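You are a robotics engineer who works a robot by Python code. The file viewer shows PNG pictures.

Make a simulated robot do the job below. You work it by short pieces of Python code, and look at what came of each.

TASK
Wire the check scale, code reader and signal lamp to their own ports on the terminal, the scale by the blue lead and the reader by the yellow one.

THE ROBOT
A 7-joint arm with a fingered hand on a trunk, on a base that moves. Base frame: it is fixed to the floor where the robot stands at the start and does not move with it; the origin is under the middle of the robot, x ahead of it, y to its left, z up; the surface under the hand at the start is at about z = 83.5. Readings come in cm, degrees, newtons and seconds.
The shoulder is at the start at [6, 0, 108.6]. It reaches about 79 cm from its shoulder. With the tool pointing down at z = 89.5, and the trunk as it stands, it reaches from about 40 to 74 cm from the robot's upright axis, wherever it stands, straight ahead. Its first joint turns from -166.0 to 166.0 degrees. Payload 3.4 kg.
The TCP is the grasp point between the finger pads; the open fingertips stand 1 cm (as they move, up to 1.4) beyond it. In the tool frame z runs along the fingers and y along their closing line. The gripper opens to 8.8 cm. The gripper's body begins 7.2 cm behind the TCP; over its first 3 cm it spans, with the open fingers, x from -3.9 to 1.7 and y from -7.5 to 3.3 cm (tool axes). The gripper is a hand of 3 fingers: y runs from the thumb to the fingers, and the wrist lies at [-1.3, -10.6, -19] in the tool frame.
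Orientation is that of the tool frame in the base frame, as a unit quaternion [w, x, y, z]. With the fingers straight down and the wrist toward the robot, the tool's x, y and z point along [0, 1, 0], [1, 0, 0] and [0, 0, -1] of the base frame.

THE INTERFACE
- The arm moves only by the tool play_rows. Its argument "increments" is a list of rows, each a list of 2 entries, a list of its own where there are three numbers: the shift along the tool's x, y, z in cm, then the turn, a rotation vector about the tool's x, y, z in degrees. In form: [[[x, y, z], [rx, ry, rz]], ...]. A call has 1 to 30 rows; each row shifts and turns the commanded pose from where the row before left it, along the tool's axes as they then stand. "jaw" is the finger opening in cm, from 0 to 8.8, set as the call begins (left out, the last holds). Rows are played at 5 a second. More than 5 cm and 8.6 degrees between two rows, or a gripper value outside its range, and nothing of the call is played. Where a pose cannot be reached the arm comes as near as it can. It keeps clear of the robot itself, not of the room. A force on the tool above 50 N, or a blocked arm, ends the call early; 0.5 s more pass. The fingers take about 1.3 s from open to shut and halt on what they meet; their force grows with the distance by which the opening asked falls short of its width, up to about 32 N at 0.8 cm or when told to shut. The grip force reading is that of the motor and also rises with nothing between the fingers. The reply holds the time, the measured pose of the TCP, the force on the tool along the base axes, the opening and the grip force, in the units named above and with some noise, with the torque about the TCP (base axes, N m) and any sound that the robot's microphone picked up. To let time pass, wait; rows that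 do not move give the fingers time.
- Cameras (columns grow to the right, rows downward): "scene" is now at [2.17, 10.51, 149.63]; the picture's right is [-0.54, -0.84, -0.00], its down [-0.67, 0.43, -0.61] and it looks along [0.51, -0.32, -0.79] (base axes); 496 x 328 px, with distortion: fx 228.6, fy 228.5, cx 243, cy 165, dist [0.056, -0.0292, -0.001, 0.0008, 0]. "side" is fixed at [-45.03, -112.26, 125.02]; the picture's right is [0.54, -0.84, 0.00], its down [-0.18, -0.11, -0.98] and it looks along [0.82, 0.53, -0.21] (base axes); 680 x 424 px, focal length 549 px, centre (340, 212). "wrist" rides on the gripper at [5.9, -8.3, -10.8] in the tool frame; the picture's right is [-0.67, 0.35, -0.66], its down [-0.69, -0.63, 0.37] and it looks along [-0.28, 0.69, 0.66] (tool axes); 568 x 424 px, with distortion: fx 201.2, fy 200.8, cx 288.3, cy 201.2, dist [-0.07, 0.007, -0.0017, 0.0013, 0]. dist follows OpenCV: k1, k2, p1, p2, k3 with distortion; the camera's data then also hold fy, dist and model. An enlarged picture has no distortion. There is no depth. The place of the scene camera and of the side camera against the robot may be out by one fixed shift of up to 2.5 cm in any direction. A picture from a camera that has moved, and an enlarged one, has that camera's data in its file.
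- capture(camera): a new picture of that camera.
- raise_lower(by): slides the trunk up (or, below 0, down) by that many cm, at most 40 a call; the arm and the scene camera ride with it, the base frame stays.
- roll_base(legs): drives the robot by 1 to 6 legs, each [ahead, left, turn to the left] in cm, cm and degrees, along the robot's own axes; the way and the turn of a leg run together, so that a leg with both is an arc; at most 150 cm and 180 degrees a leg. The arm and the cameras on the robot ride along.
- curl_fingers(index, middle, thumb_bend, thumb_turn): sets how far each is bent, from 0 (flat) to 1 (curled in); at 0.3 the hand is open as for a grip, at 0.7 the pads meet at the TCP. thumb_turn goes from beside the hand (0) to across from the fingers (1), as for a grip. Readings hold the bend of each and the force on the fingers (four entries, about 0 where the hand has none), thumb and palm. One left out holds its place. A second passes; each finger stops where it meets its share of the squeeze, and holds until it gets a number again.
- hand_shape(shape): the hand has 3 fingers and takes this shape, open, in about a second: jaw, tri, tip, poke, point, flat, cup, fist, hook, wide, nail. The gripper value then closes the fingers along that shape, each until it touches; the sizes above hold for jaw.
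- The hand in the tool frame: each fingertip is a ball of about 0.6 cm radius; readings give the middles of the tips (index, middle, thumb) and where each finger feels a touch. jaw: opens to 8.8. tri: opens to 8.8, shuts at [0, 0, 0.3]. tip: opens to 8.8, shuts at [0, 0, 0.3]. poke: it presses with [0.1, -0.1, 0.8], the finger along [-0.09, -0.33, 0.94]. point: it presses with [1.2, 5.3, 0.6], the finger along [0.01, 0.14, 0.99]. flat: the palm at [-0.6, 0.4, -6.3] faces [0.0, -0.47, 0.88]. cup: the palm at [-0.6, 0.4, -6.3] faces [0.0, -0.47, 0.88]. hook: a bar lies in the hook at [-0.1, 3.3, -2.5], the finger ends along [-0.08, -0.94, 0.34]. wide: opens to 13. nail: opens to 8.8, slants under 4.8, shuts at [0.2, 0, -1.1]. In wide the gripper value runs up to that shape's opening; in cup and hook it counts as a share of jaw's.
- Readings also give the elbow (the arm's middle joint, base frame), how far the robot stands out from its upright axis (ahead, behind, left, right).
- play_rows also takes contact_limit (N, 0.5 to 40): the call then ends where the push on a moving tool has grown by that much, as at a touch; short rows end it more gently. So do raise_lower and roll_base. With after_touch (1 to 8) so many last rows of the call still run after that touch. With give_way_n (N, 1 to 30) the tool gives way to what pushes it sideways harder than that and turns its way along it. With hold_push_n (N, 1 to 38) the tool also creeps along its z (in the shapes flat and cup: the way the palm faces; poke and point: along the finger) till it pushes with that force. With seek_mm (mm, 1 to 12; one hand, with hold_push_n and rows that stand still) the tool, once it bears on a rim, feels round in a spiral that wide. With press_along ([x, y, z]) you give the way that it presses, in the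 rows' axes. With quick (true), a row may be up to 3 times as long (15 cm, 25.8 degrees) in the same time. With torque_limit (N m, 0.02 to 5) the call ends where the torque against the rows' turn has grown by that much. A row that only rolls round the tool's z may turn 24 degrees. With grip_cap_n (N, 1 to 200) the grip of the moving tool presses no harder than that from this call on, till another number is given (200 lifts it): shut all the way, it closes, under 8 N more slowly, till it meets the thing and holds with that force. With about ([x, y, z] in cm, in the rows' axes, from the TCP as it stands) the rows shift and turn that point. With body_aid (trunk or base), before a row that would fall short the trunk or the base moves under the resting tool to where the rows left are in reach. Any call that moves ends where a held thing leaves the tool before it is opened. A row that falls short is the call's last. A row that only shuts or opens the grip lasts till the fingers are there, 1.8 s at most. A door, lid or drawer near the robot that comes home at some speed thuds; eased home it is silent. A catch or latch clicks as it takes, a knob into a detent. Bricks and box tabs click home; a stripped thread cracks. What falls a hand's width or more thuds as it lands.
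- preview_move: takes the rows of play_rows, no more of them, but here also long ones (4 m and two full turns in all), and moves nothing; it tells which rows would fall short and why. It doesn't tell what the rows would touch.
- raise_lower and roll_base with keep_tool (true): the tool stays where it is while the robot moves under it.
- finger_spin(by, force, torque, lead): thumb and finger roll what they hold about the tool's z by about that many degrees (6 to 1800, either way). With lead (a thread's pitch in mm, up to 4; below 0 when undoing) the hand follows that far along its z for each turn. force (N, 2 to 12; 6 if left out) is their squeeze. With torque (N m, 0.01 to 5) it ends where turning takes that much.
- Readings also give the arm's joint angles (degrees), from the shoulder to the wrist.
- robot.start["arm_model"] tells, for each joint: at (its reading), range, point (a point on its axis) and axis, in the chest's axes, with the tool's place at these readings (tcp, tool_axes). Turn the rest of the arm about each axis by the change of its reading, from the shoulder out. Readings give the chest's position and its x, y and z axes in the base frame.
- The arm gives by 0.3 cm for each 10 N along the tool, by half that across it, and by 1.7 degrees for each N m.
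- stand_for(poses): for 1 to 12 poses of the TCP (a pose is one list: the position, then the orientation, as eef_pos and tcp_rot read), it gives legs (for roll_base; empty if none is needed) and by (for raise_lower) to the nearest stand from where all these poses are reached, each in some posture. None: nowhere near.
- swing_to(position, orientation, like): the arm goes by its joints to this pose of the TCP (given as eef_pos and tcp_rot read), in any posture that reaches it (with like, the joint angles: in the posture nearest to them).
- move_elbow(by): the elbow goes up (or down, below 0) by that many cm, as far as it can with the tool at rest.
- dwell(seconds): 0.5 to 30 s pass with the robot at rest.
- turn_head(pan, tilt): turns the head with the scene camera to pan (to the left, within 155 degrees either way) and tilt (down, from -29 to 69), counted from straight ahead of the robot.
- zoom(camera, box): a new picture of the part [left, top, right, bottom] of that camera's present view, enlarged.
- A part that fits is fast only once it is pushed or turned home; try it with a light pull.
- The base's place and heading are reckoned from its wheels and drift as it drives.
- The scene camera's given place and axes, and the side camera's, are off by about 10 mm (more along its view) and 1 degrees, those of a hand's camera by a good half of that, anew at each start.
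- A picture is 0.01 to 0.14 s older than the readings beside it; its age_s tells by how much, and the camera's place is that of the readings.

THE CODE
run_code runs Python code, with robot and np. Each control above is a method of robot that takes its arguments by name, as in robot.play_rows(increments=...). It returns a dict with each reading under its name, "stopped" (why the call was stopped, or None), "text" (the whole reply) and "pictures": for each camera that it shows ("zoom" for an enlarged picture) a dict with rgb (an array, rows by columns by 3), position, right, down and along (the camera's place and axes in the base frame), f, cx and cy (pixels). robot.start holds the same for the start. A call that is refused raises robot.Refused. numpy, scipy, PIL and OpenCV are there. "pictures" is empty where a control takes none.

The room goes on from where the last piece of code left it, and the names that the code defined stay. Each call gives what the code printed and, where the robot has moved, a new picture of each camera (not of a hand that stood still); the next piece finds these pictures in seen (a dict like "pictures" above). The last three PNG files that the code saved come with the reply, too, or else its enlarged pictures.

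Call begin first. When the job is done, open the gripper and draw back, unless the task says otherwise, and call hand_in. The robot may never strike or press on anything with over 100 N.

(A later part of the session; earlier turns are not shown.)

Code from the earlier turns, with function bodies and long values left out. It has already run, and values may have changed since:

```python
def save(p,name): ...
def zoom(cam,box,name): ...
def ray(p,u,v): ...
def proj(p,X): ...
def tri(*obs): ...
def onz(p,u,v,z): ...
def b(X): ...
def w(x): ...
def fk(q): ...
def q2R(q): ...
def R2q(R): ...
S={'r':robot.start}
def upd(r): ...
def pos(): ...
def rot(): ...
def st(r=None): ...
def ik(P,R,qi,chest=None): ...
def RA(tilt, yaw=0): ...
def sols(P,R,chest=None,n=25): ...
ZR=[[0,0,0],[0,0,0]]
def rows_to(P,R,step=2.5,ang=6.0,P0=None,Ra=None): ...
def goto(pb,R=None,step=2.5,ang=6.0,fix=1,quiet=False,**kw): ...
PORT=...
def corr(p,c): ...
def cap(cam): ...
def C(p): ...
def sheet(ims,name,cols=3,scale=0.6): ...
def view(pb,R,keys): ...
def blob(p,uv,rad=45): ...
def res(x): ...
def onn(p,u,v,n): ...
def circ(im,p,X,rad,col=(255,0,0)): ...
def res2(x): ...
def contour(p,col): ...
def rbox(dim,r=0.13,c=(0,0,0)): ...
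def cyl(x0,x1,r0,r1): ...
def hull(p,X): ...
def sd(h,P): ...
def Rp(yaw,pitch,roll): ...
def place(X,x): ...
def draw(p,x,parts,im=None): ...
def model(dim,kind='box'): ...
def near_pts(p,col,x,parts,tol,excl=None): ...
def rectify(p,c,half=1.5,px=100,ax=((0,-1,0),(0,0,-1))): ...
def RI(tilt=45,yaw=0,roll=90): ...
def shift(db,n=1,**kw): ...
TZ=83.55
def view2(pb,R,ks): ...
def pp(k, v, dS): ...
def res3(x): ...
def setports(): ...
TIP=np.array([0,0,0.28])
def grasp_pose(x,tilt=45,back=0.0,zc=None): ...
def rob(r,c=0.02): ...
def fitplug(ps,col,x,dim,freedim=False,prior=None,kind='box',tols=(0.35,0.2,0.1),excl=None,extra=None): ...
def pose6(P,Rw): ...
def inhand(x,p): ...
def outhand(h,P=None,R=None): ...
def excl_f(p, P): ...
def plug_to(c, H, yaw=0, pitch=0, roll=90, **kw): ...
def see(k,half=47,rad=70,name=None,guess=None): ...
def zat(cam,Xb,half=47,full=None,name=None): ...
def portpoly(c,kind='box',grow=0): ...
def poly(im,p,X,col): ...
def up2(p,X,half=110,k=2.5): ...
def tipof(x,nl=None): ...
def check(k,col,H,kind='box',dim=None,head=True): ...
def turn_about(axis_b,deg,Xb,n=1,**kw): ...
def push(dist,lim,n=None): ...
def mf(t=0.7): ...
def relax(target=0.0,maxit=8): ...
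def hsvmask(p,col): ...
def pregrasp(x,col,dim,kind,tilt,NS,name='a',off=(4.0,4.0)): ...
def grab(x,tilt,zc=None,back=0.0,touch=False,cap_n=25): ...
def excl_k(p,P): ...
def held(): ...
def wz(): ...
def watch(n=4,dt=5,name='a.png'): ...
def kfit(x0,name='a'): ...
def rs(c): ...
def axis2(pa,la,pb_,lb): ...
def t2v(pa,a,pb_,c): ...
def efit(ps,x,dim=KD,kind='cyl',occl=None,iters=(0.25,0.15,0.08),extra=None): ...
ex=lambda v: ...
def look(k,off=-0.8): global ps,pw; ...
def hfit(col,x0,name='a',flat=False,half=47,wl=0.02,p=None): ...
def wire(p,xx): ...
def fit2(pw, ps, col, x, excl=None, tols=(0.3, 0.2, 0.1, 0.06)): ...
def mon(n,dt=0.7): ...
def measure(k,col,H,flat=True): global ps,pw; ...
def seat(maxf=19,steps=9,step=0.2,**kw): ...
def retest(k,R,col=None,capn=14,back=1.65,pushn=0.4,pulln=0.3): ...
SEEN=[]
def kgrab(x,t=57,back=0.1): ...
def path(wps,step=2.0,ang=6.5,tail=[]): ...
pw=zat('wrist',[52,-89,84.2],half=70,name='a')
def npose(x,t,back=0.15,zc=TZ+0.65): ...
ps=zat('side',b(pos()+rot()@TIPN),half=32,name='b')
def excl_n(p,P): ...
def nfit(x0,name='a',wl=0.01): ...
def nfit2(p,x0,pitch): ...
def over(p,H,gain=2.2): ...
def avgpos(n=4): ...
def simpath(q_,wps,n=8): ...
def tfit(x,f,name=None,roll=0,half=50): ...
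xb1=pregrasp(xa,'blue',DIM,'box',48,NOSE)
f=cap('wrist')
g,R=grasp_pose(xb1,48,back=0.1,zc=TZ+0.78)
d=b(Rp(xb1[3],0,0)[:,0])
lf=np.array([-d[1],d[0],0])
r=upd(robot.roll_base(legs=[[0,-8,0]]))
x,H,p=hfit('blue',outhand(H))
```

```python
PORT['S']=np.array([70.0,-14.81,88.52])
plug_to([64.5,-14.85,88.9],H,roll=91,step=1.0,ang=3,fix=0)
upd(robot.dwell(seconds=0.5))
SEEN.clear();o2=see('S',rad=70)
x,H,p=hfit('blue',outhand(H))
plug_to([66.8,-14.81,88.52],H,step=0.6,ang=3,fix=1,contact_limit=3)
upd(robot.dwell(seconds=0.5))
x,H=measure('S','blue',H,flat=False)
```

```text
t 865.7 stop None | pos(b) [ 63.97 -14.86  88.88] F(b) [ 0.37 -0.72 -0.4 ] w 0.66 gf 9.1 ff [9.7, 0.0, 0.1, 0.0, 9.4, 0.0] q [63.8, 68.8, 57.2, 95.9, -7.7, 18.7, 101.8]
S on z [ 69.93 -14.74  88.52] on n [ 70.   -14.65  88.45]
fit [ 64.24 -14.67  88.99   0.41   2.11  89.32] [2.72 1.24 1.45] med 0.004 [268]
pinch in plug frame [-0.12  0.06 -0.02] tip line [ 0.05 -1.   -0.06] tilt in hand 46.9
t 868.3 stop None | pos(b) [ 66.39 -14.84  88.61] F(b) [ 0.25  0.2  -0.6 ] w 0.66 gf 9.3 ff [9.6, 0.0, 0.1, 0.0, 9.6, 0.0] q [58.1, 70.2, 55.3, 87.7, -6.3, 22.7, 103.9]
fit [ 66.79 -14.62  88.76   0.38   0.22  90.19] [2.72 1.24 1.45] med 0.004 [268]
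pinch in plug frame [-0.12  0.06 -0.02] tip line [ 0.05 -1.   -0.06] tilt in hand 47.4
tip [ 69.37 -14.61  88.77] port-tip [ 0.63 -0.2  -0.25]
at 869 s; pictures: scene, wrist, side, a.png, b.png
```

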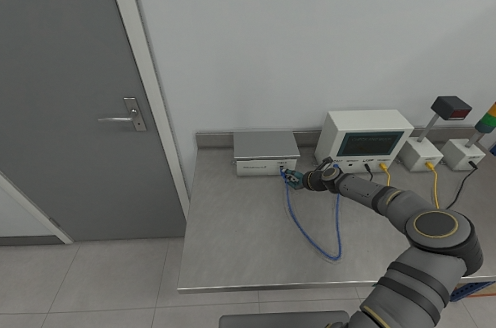

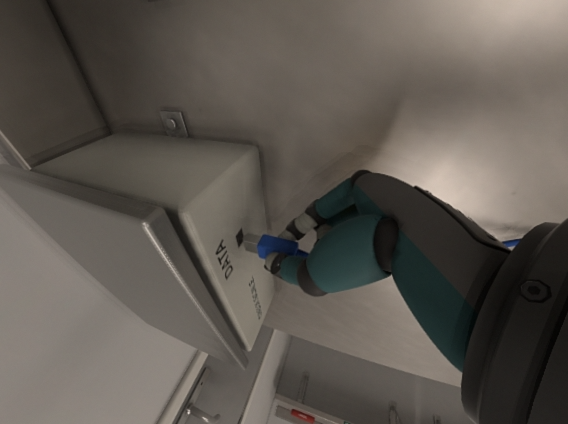

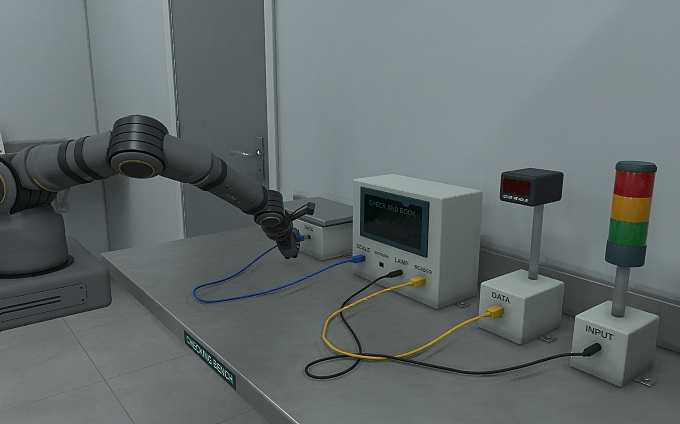

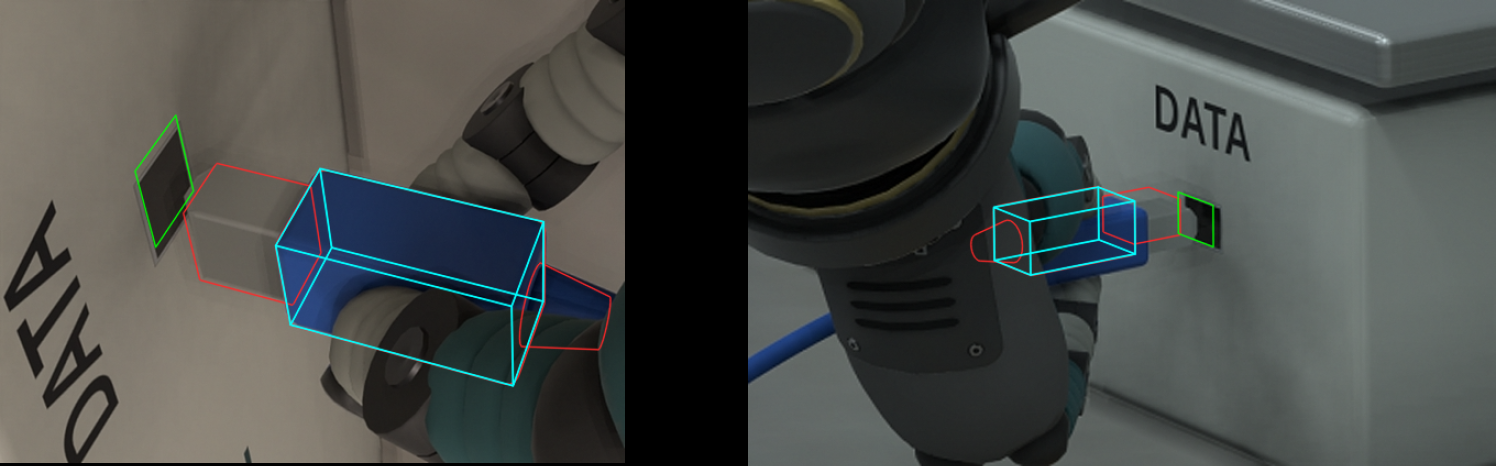

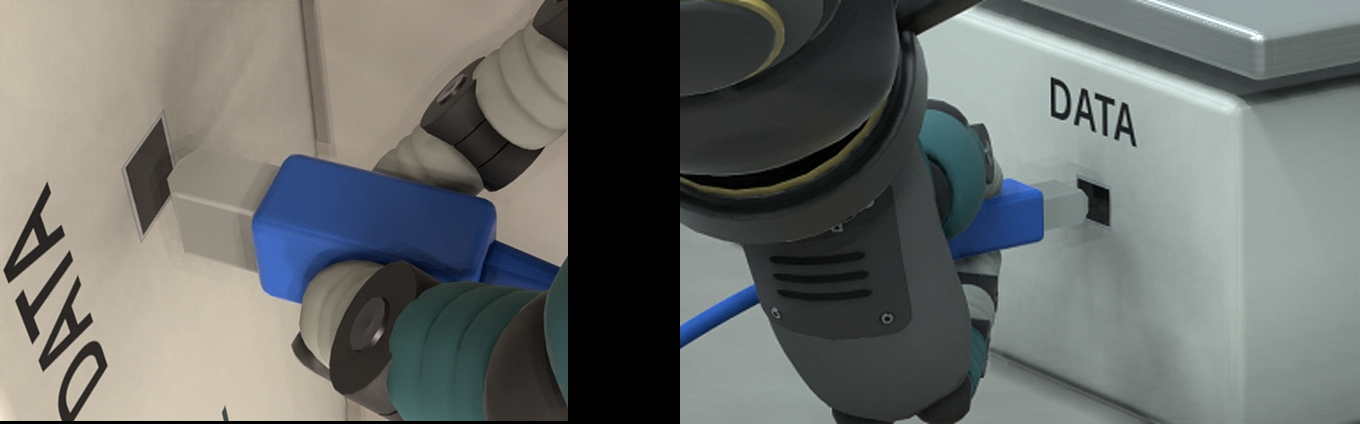

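```python
def jac(p,Xb):
    c=C(p);u0=proj(c,w(Xb))[0]
    return np.stack([(proj(c,w(Xb+0.1*e_))[0]-u0)/0.1 for e_ in np.eye(3)],1)
def reloff(k,ow,os_):
    Jw,Js=jac(pw,PORT[k]),jac(ps,PORT[k])
    return np.linalg.lstsq(np.r_[Jw,Js],np.r_[ow,os_],rcond=None)[0]
dl=reloff('S',np.array([1,11])/1.1,np.array([-5,-5])/1.1);e_=PORT['S']+dl-tipof(x);print(dl,e_)
shift([0.2,e_[1],e_[2]],2);upd(robot.dwell(seconds=0.6))
x,H=measure('S','blue',H,flat=False)
```

```text
[-0.07  0.06  0.11] [ 0.57 -0.14 -0.14]
fit [ 67.11 -14.83  88.53   0.22   0.39  90.16] [2.72 1.24 1.45] med 0.004 [264]
pinch in plug frame [-0.12  0.06 -0.02] tip line [ 0.05 -1.   -0.06] tilt in hand 47.2
tip [ 69.69 -14.82  88.54] port-tip [ 0.31  0.01 -0.02]
at 870 s; pictures: scene, wrist, side, a.png, b.png
```

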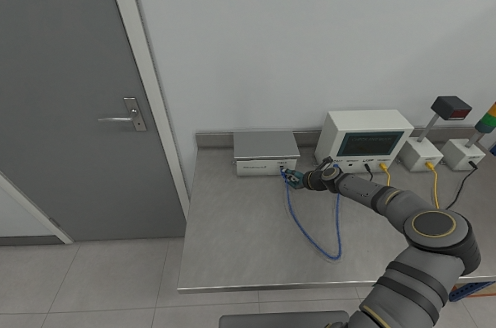

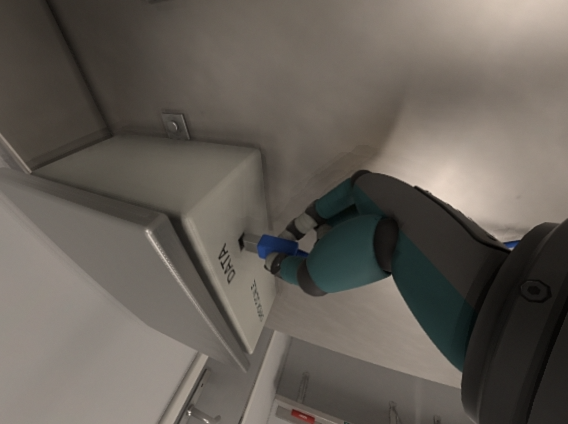

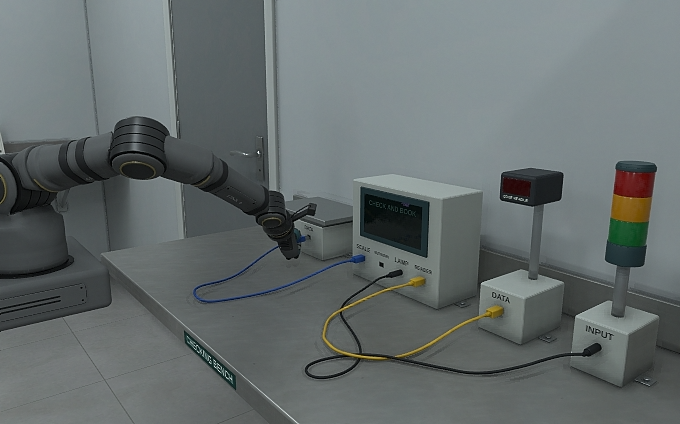

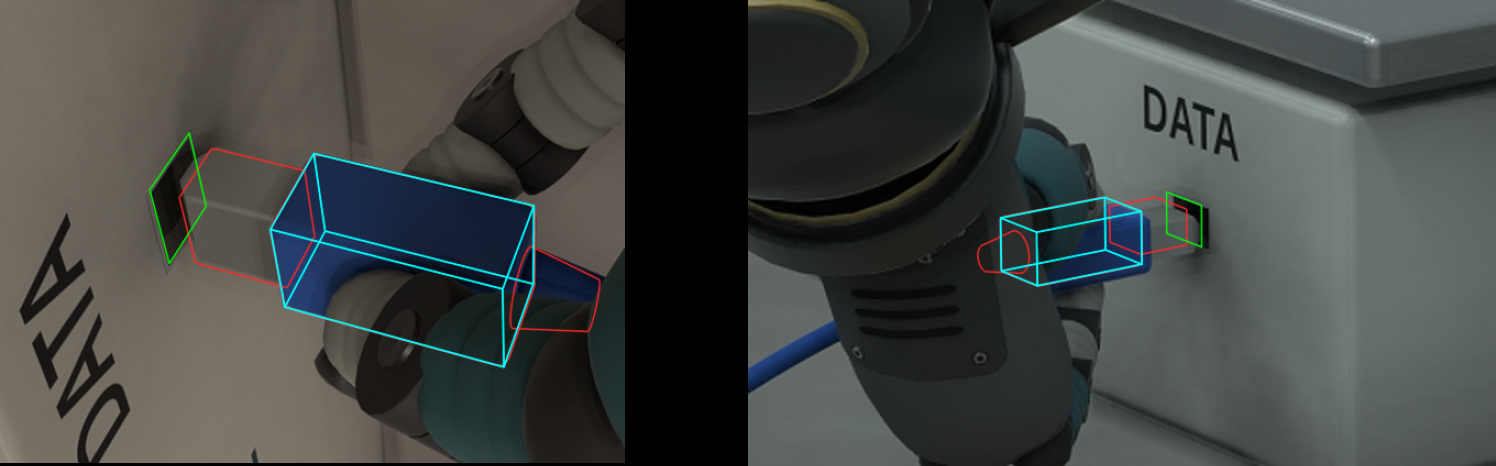

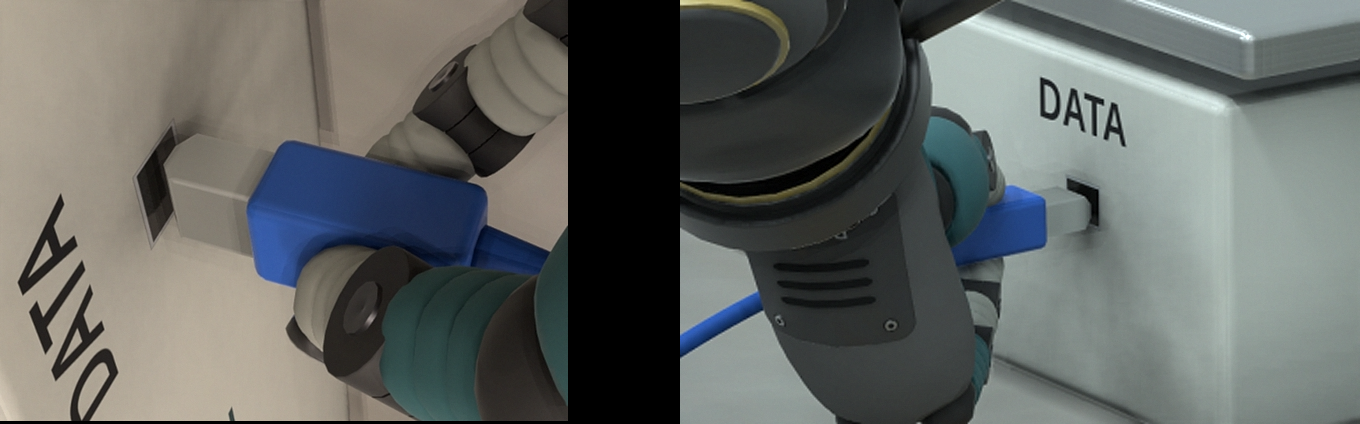

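```python
dl=reloff('S',np.array([-2,7])/1.1,np.array([-3,-4])/1.1);e_=PORT['S']+dl-tipof(x);print(dl,e_)
shift([0,e_[1],e_[2]],1)
r=push(0.8,4)
print(mf(0.5),r['fingertips'])
x,H=measure('S','blue',H,flat=False)
```

```text
[-0.01  0.05  0.07] [0.3  0.06 0.05]
t 873.2 stop None | pos(b) [ 67.43 -14.86  88.46] F(b) [-3.06 -0.36 -1.2 ] w 0.6 gf 20.0 ff [18.9, 0.1, 0.1, 0.0, 18.2, 0.0] q [56.1, 71.3, 54.7, 84.5, -6.1, 23.9, 103.8]
    []
[-3.45 -0.14 -0.7 ] [[0.12, 0.95, 0.38], [-0.61, -0.13, -4.91], [0.0, -0.97, 0.18]]
fit [ 67.76 -14.7   88.61  -1.61   1.5   86.64] [2.72 1.24 1.45] med 0.003 [264]
pinch in plug frame [-0.09  0.03  0.04] tip line [ 0.06 -1.   -0.02] tilt in hand 45.3
tip [ 70.34 -14.78  88.68] port-tip [-0.34 -0.03 -0.16]
at 874 s; pictures: scene, wrist, side, a.png, b.png
```

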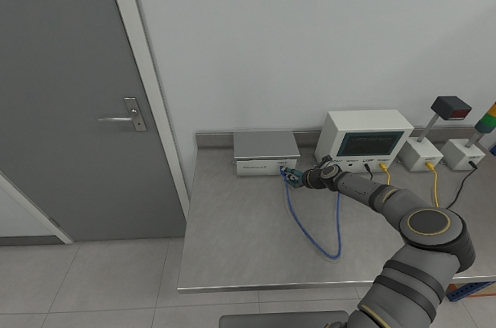

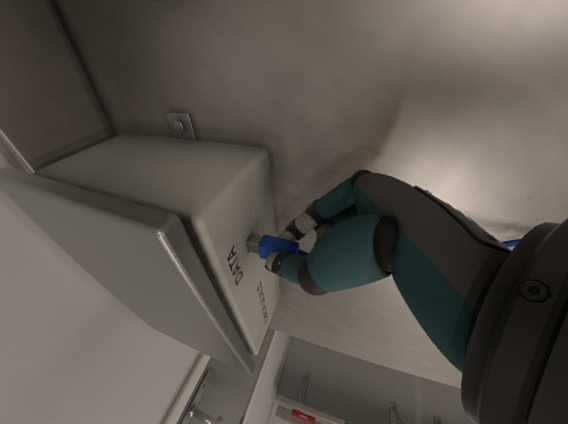

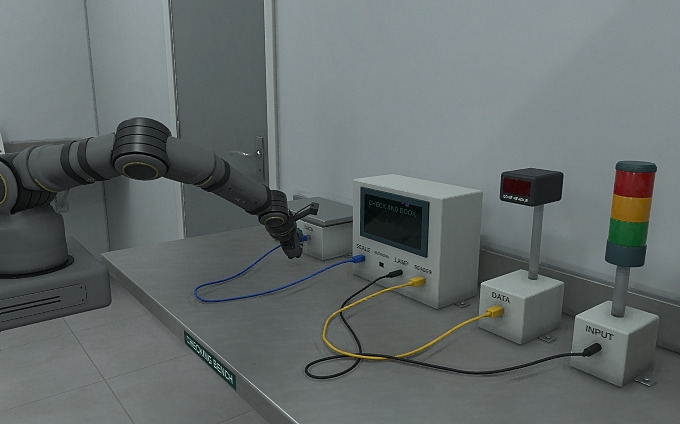

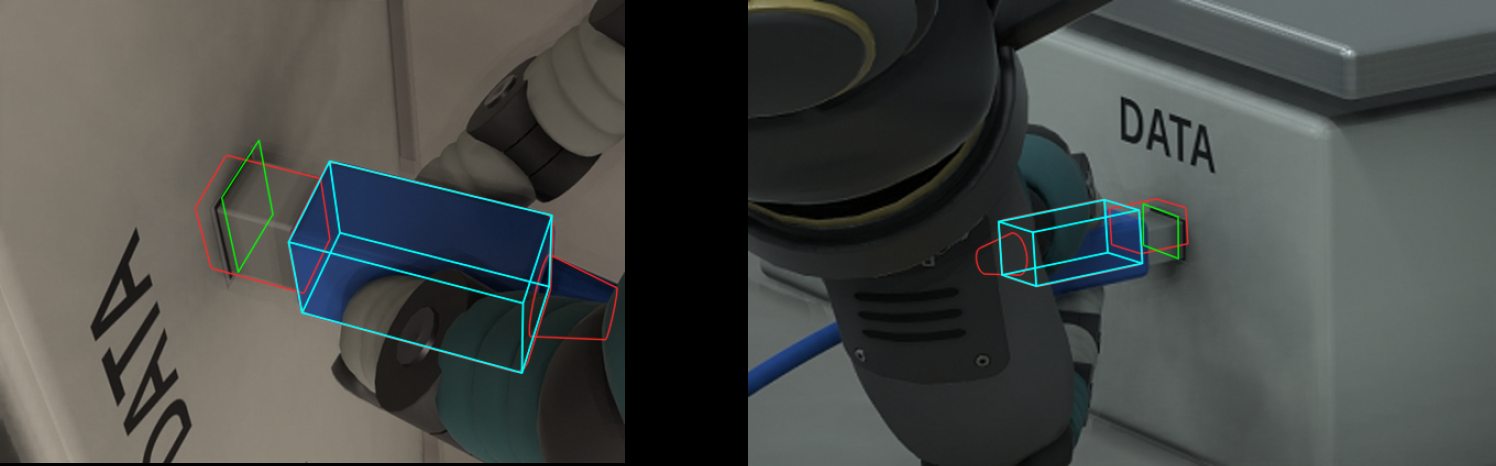

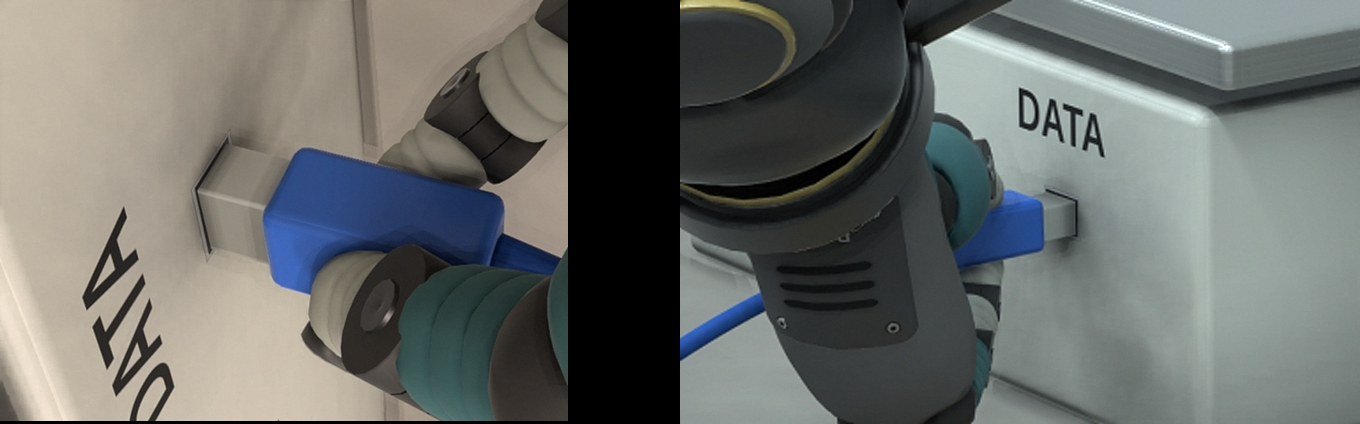

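```python
sn=seat(maxf=19,steps=9,step=0.2)
print(sn,S['r'].get('touch'))
x,H=measure('S','blue',H,flat=False)
```

```text
874.4 [ 67.37 -14.79  88.53] F [-4.43 -0.11  0.6 ] 20.6 [0.12, 0.95, 0.38] [0.0, -0.97, 0.18] [] None
875.1 [ 67.64 -14.87  88.5 ] F [-4.73 -0.43 -0.6 ] 20.0 [0.12, 0.95, 0.38] [0.0, -0.97, 0.18] [] None
875.6 [ 67.72 -15.01  88.43] F [-8.39 -1.21 -0.2 ] 20.1 [0.12, 0.95, 0.38] [0.0, -0.97, 0.18] [] None
876.3 [ 67.8  -14.92  88.59] F [-10.3   -0.31  -0.3 ] 19.9 [0.12, 0.95, 0.38] [0.0, -0.97, 0.18] [] None
877.0 [ 68.06 -14.91  88.39] F [-12.67  -0.52   1.5 ] 20.2 [0.12, 0.95, 0.38] [-0.12, -0.98, 0.21] [] None
877.7 [ 68.14 -15.01  88.47] F [-14.52  -0.12   0.4 ] 19.6 [0.13, 0.85, 0.32] [0.04, -1.08, 0.22] [] None
878.5 [ 68.46 -14.98  88.51] F [-11.65  -1.01   0.  ] 20.3 [0.13, 0.85, 0.32] [0.04, -1.08, 0.22] ['heard: snap'] None
879.2 [ 68.44 -14.97  88.62] F [-15.76   0.38   0.6 ] 19.9 [0.13, 0.85, 0.32] [0.04, -1.08, 0.22] [] None
True [[0.07, 0.66, 0.33], None, [0.01, -0.61, 0.23]]
fit [ 68.52 -14.87  88.62   0.39   0.93  86.21] [2.72 1.24 1.45] med 0.004 [255]
pinch in plug frame [ 0.15  0.06 -0.02] tip line [ 0.02 -1.   -0.01] tilt in hand 47.0
tip [ 71.1  -14.85  88.66] port-tip [-1.1   0.04 -0.14]
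at 879 s; pictures: scene, wrist, side, a.png, b.png
```

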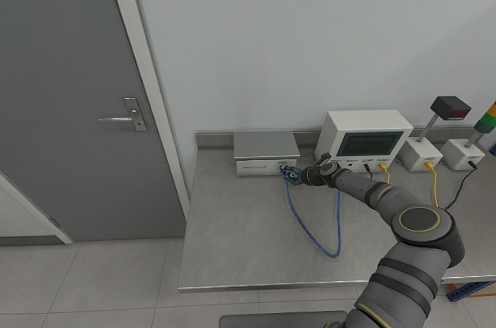

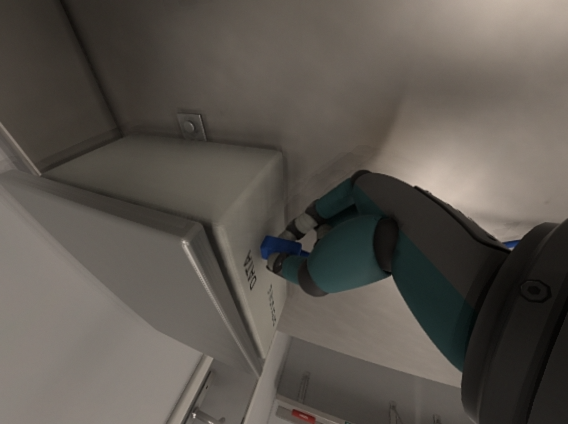

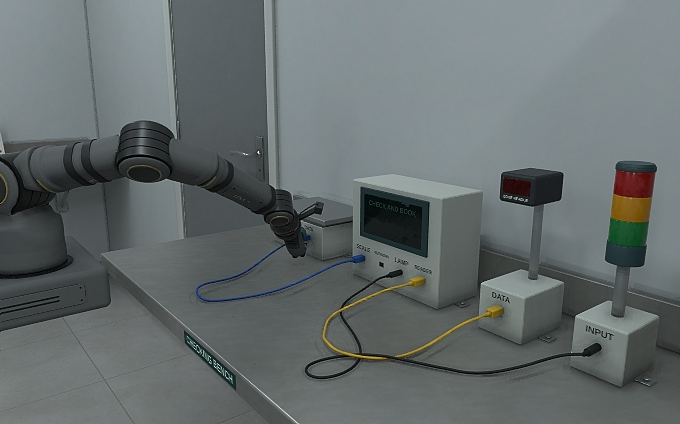

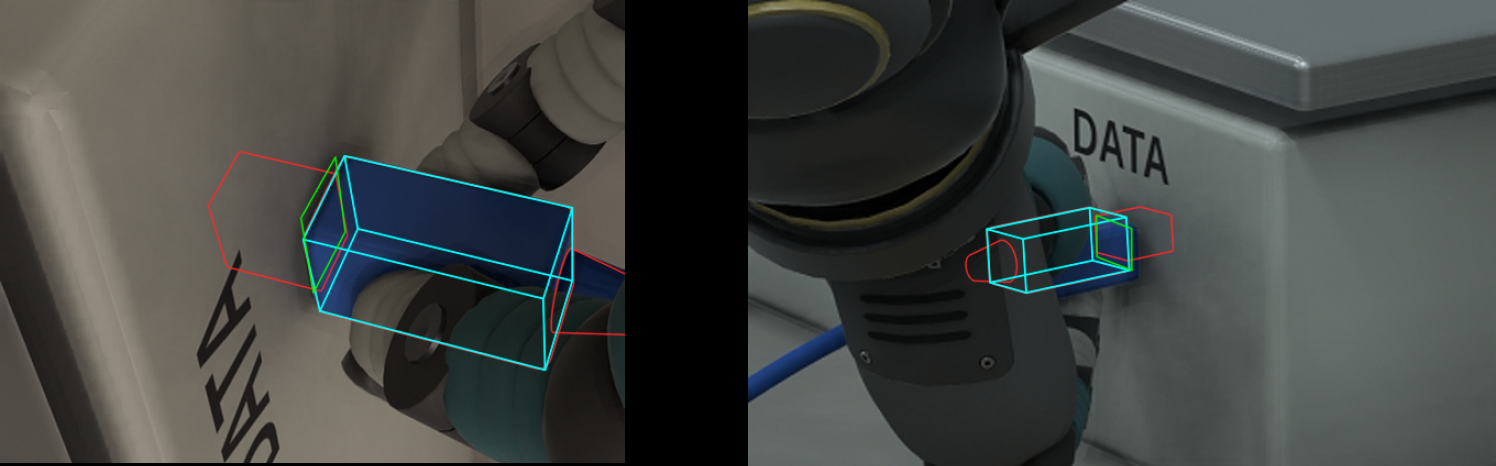

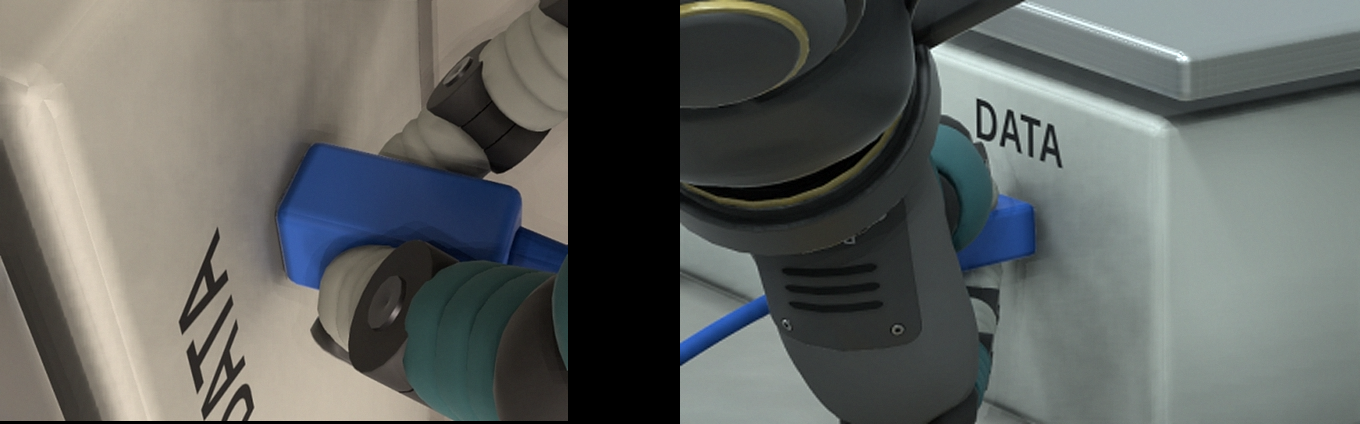

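```python
shift([-0.4,0,0],3);print(mf(0.5))
f=relax(2.0,8)
print('pull',f,b(pos()))
shift([0.3,0,0],3);f3=mf(0.5);print('push',f3);shift([min(0,f3[0]*0.03),0,0],1);print(mf(0.5))
upd(robot.play_rows(increments=[ZR]*5,jaw=2.3));st()
shift([-1.2,-2.6,0],6,contact_limit=2.5);st()
shift([-2,-0.5,2.0],3);st()
upd(robot.dwell(seconds=0.5));look('S',-1.0)
```

```text
[-7.1   0.8   1.36]
   F [-6.94  0.29  0.82] pos [ 68.32 -15.01  88.48]
   F [-4.52  0.4  -0.04] pos [ 68.28 -15.01  88.52]
   F [0.25 0.43 0.56] pos [ 68.17 -14.86  88.41]
   F [2.39 1.13 0.82] pos [ 68.16 -14.88  88.4 ]
pull [2.39 1.13 0.82] [ 68.16 -14.88  88.4 ]
push [-2.99  0.23  0.99]
[-2.66  0.35 -0.7 ]
t 889.5 stop None | pos(b) [ 68.32 -14.95  88.55] F(b) [ 0.24 -0.66  0.1 ] w 2.49 gf 0.0 ff [0.1, 0.0, 0.1, 0.0, 0.0, 0.0] q [54.1, 72.0, 54.1, 81.1, -5.5, 25.2, 103.7]
t 891.2 stop None | pos(b) [ 67.21 -17.5   88.58] F(b) [0.4  0.67 0.  ] w 2.49 gf 0.1 ff [0.0, 0.0, 0.1, 0.0, 0.0, 0.0] q [58.1, 72.1, 54.7, 81.9, -5.2, 27.4, 101.0]
t 892.2 stop None | pos(b) [ 65.05 -18.06  90.6 ] F(b) [ 0.29 -0.21 -0.3 ] w 2.49 gf 0.0 ff [0.0, 0.0, 0.1, 0.0, 0.0, 0.0] q [63.5, 68.0, 57.0, 88.8, -5.9, 27.0, 102.3]
at 893 s; pictures: scene, wrist, side, a.png, b.png
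```

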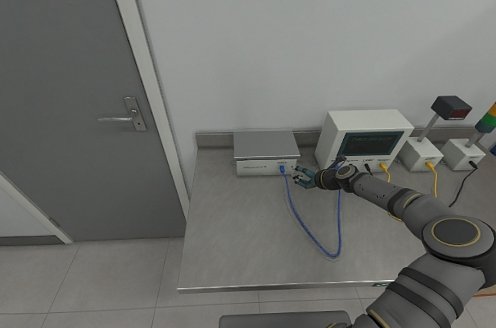

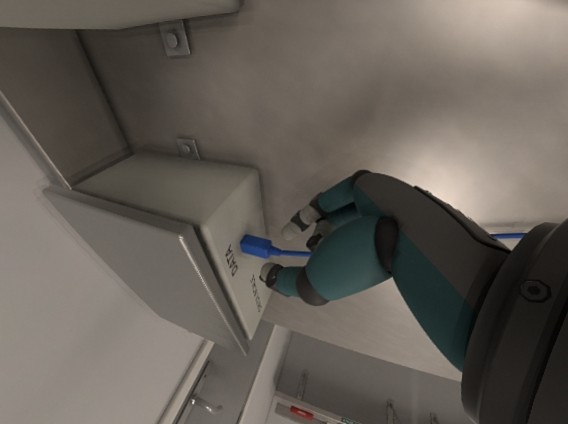

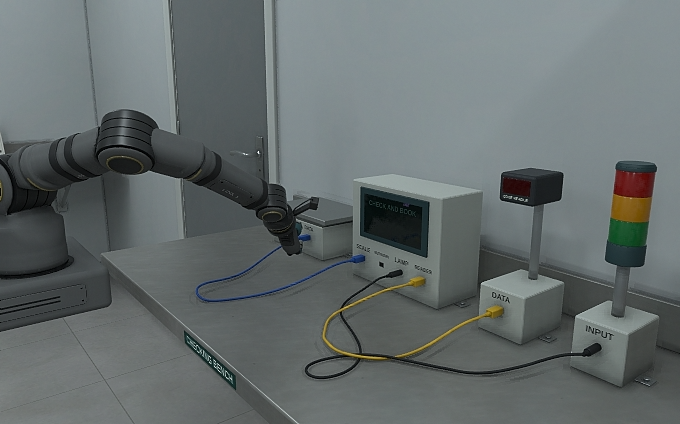

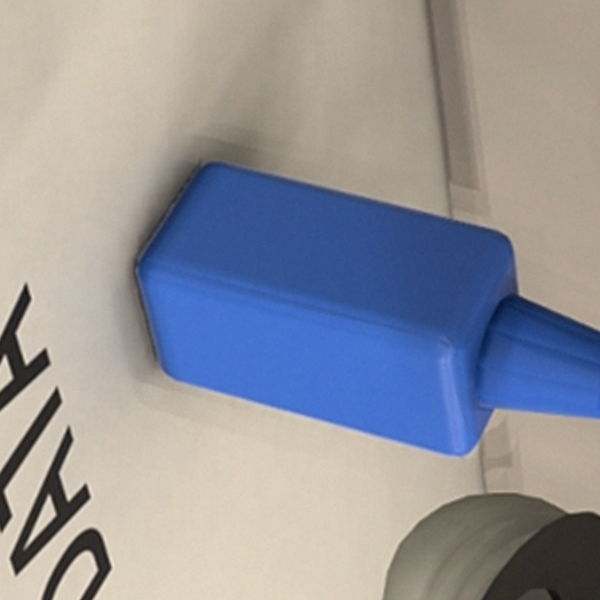

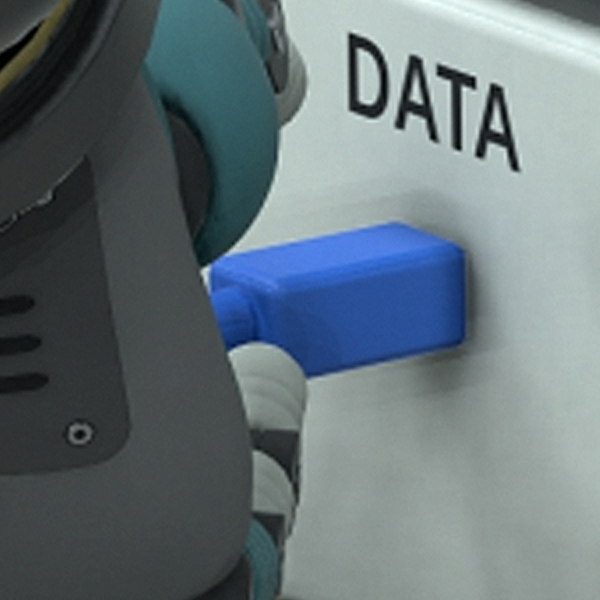

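```python
ok=path([([61,-18.5,97],RI(47,0,90)),([58,-16,101],RI(40,0,45)),([58,-16,101],RA(25,5))],step=2,ang=6.5)
r=upd(robot.roll_base(legs=[[0,-38,0]]));st();print(b(r['chest position']),r['robot x, y, heading'],b(r['elbow']))
goto([61.5,-56,94],RA(15,0),step=1.5,ang=4,fix=0);upd(robot.dwell(seconds=0.6))
f=cap('wrist');ims=[]
for k in ('Ts','Tl','Tr'):
    p=zat('wrist',PORT[k]-[0.7,0,0],half=36,full=f)
    ims.append(np.clip(p['rgb']*1.5,0,255).astype(np.uint8))
sheet(ims,'a.png',2,1.1)
```

```text
t 896.2 stop None | pos(b) [ 58.06 -15.86 100.86] F(b) [-0.38  0.18 -0.8 ] w 2.49 gf 0.1 ff [0.1, 0.0, 0.0, 0.0, 0.0, 0.1] q [42.1, 16.8, 42.4, 109.7, -40.3, 35.4, 133.0]
t 897.6 stop None | pos(b) [ 58.15 -15.92 100.99] F(b) [-0.14  0.69 -0.4 ] w 2.49 gf 0.0 ff [0.0, 0.0, 0.0, 0.0, 0.1, 0.0] q [23.2, 21.2, 35.0, 106.0, -67.4, 56.0, 141.6]
t 900.3 stop None | pos(b) [ 57.92 -54.63 101.01] F(b) [0.56 0.52 0.4 ] w 2.49 gf 0.0 ff [0.0, 0.0, 0.0, 0.0, 0.0, 0.0] q [23.3, 21.2, 35.0, 106.1, -67.4, 55.9, 141.7]
[  3.05 -49.29 108.52] [-13.81, -47.76, -20.2] [ 20.97 -51.96 131.59]
t 902.5 stop None | pos(b) [ 61.56 -56.01  93.9 ] F(b) [ 0.78 -0.68  0.2 ] w 2.49 gf 0.1 ff [0.0, 0.0, 0.1, 0.0, 0.0, 0.0] q [16.5, 42.1, 30.1, 86.0, -67.3, 66.1, 135.8]
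Traceback (most recent call last):
  File "code154", line 7, in <module>
    ims.append(np.clip(p['rgb']*1.5,0,255).astype(np.uint8))
                       ~^^^^^^^
TypeError: 'NoneType' object is not subscriptable
at 903 s; pictures: scene, wrist, side
```

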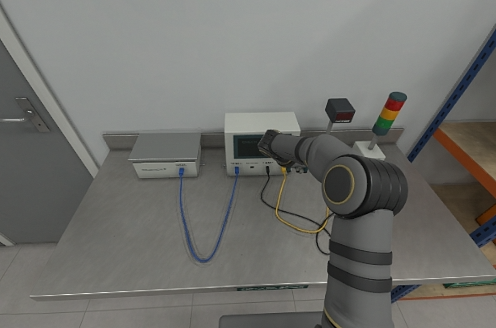

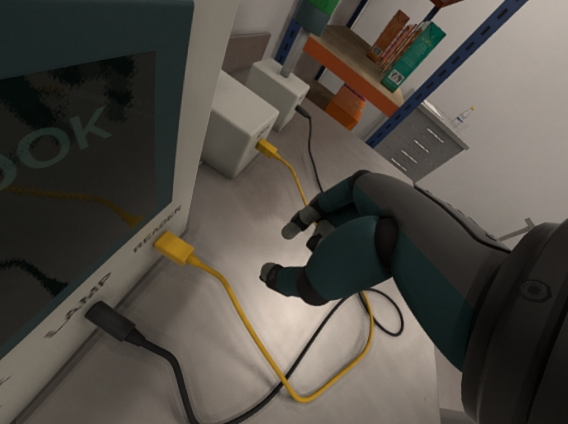

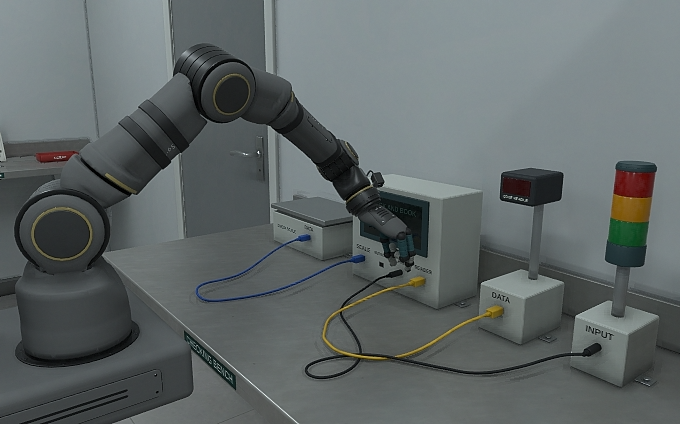

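```python
def shot(k,half=36,off=0.7):
    p=zat('wrist',PORT[k]-[off,0,0],half=half)
    return np.clip(p['rgb']*1.5,0,255).astype(np.uint8)
ims=[shot('Tr'),shot('Tl'),shot('R',24)]
shift([0,17.9,0],9);upd(robot.dwell(seconds=0.6));st()
ims.append(shot('Ts'))
sheet(ims,'a.png',2,1.2)
```

```text
t 906.3 stop None | pos(b) [ 61.3  -38.26  93.86] F(b) [-0.45  0.37 -0.9 ] w 2.49 gf 0.1 ff [0.1, 0.1, 0.0, 0.0, 0.0, 0.0] q [-5.7, 53.2, 33.9, 68.7, -65.8, 84.1, 144.8]
at 906 s; pictures: scene, wrist, side, a.png
```

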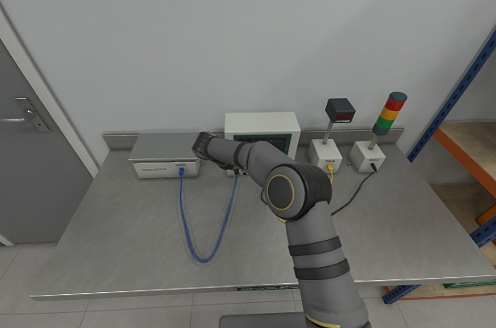

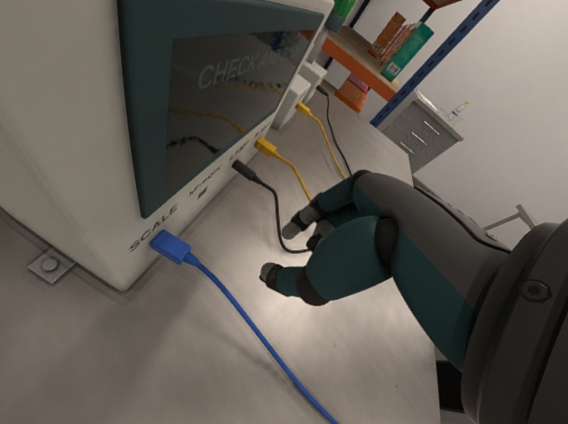

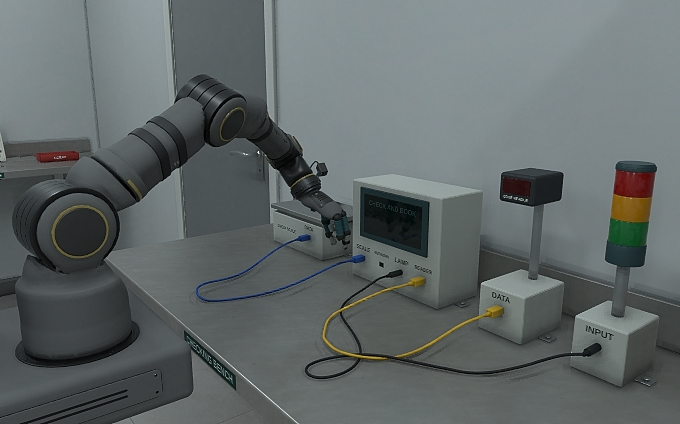

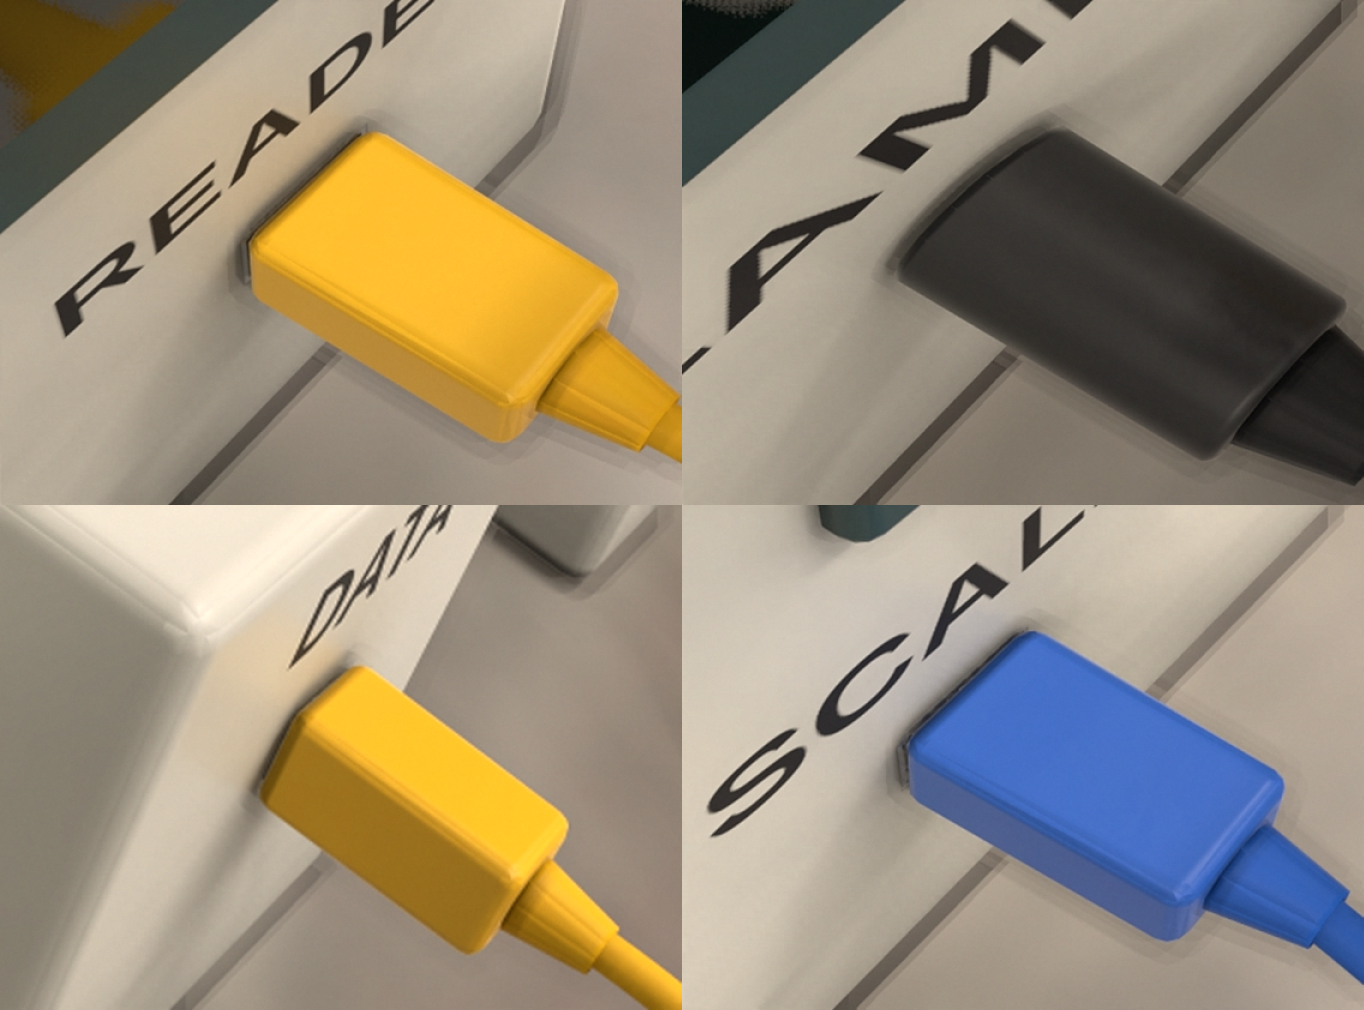

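```python
goto([56,-42,101],RA(20,5),step=2,fix=0)
goto([50,-48,107],RA(25,10),step=2,fix=0)
r=upd(robot.hand_shape(shape='jaw'));upd(robot.play_rows(increments=[ZR]*4,jaw=8.8))
r=upd(robot.roll_base(legs=[[-15,0,0]]));st()
r=upd(robot.dwell(seconds=8));print(r['text'][-400:])
ims=[]
for k in ('S','Ts','Tl','Tr','R','L'):
    p=zat('side',PORT[k]-[1,0,0],half=32);ims.append(np.clip(p['rgb']*1.4,0,255).astype(np.uint8))
sheet(ims,'a.png',3,0.75)
```

```text
t 907.7 stop None | pos(b) [ 56.   -42.01 101.21] F(b) [ 0.48 -0.15  0.5 ] w 2.49 gf 0.0 ff [0.0, 0.0, 0.1, 0.0, 0.0, 0.1] q [5.7, 27.6, 37.7, 96.6, -61.4, 74.3, 145.7]
t 909.5 stop None | pos(b) [ 50.17 -47.93 107.18] F(b) [ 0.24  0.51 -0.6 ] w 2.49 gf 0.0 ff [0.1, 0.0, 0.0, 0.0, 0.0, 0.0] q [18.3, -2.2, 37.0, 118.3, -48.8, 56.9, 132.4]
t 913.1 stop None | pos(b) [ 35.03 -47.92 107.08] F(b) [0.91 0.12 0.5 ] w 8.3 gf 0.0 ff [0.1, 0.0, 0.0, 0.0, 0.1, 0.0] q [18.3, -2.1, 37.0, 118.3, -49.0, 56.8, 132.6]
], [0.07, -5.03, 0.06]]
joint angles: [18.3, -2.1, 37.0, 118.3, -49.0, 56.9, 132.6]
elbow: [-19.76, -43.56, 134.68]
trunk travel left (down, up): [-55.7, 3.3]
robot x, y, heading: [-28.13, -42.39, -20.4]
stands out: [49.2, 27.5, 27.2, 27.1]
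chest position: [-27.9, -42.19, 108.38]
chest axes: [[0.9382, -0.3461, 0.0005], [0.3461, 0.9382, -0.0007], [-0.0002, 0.0008, 1.0]]
head pan, tilt: [-2.9, 45.0]
at 921 s; pictures: scene, wrist, side, a.png
```

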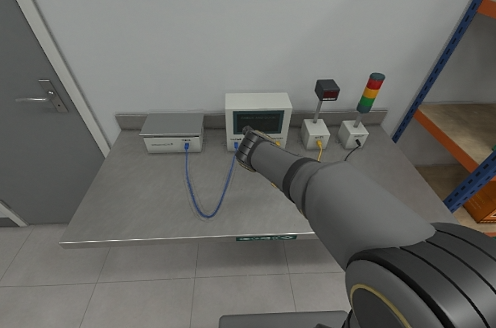

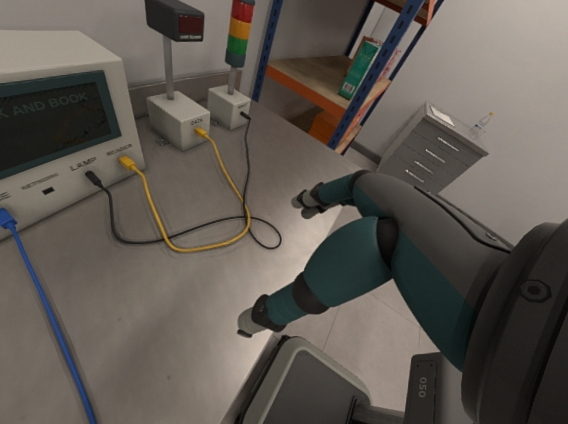

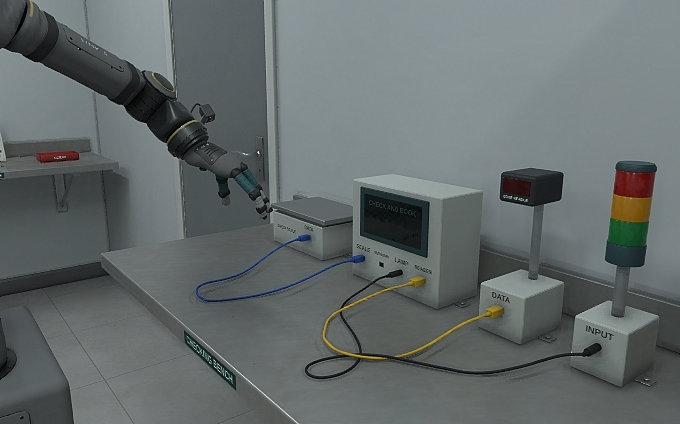

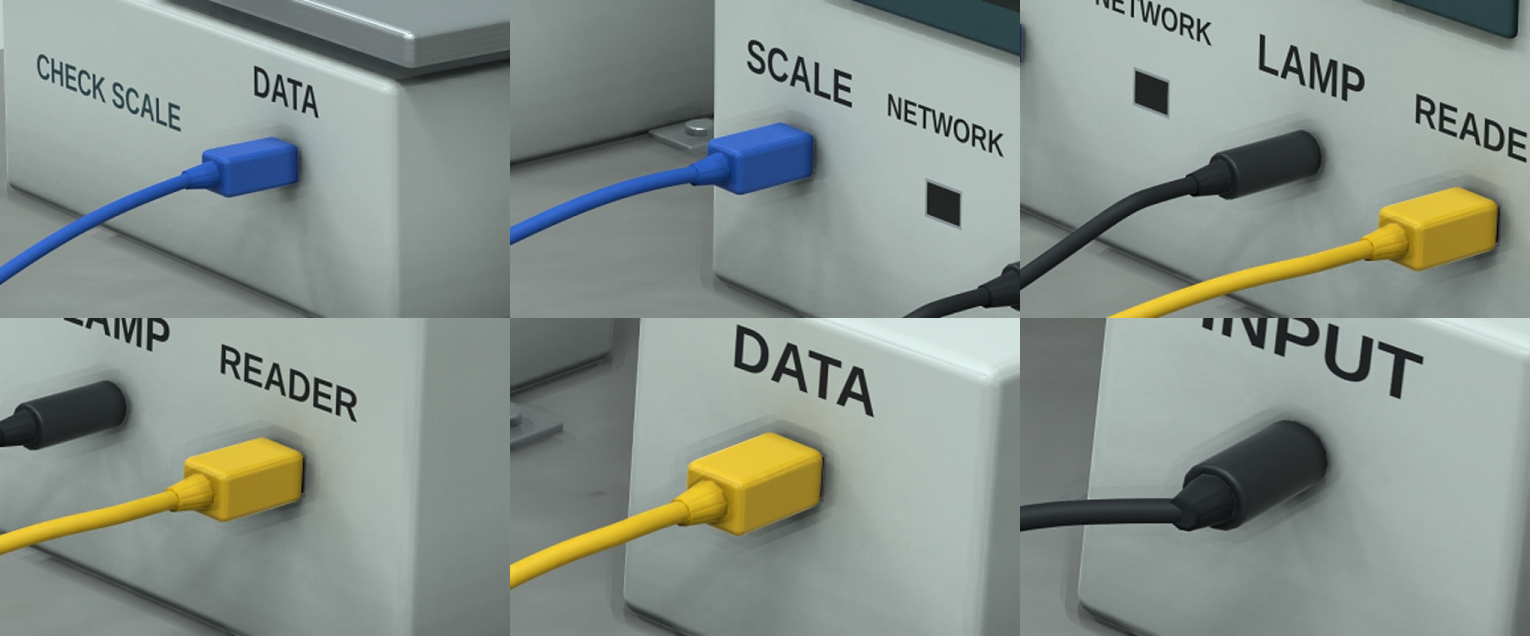

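Request:
hand_in()

```text
Handed in.
```

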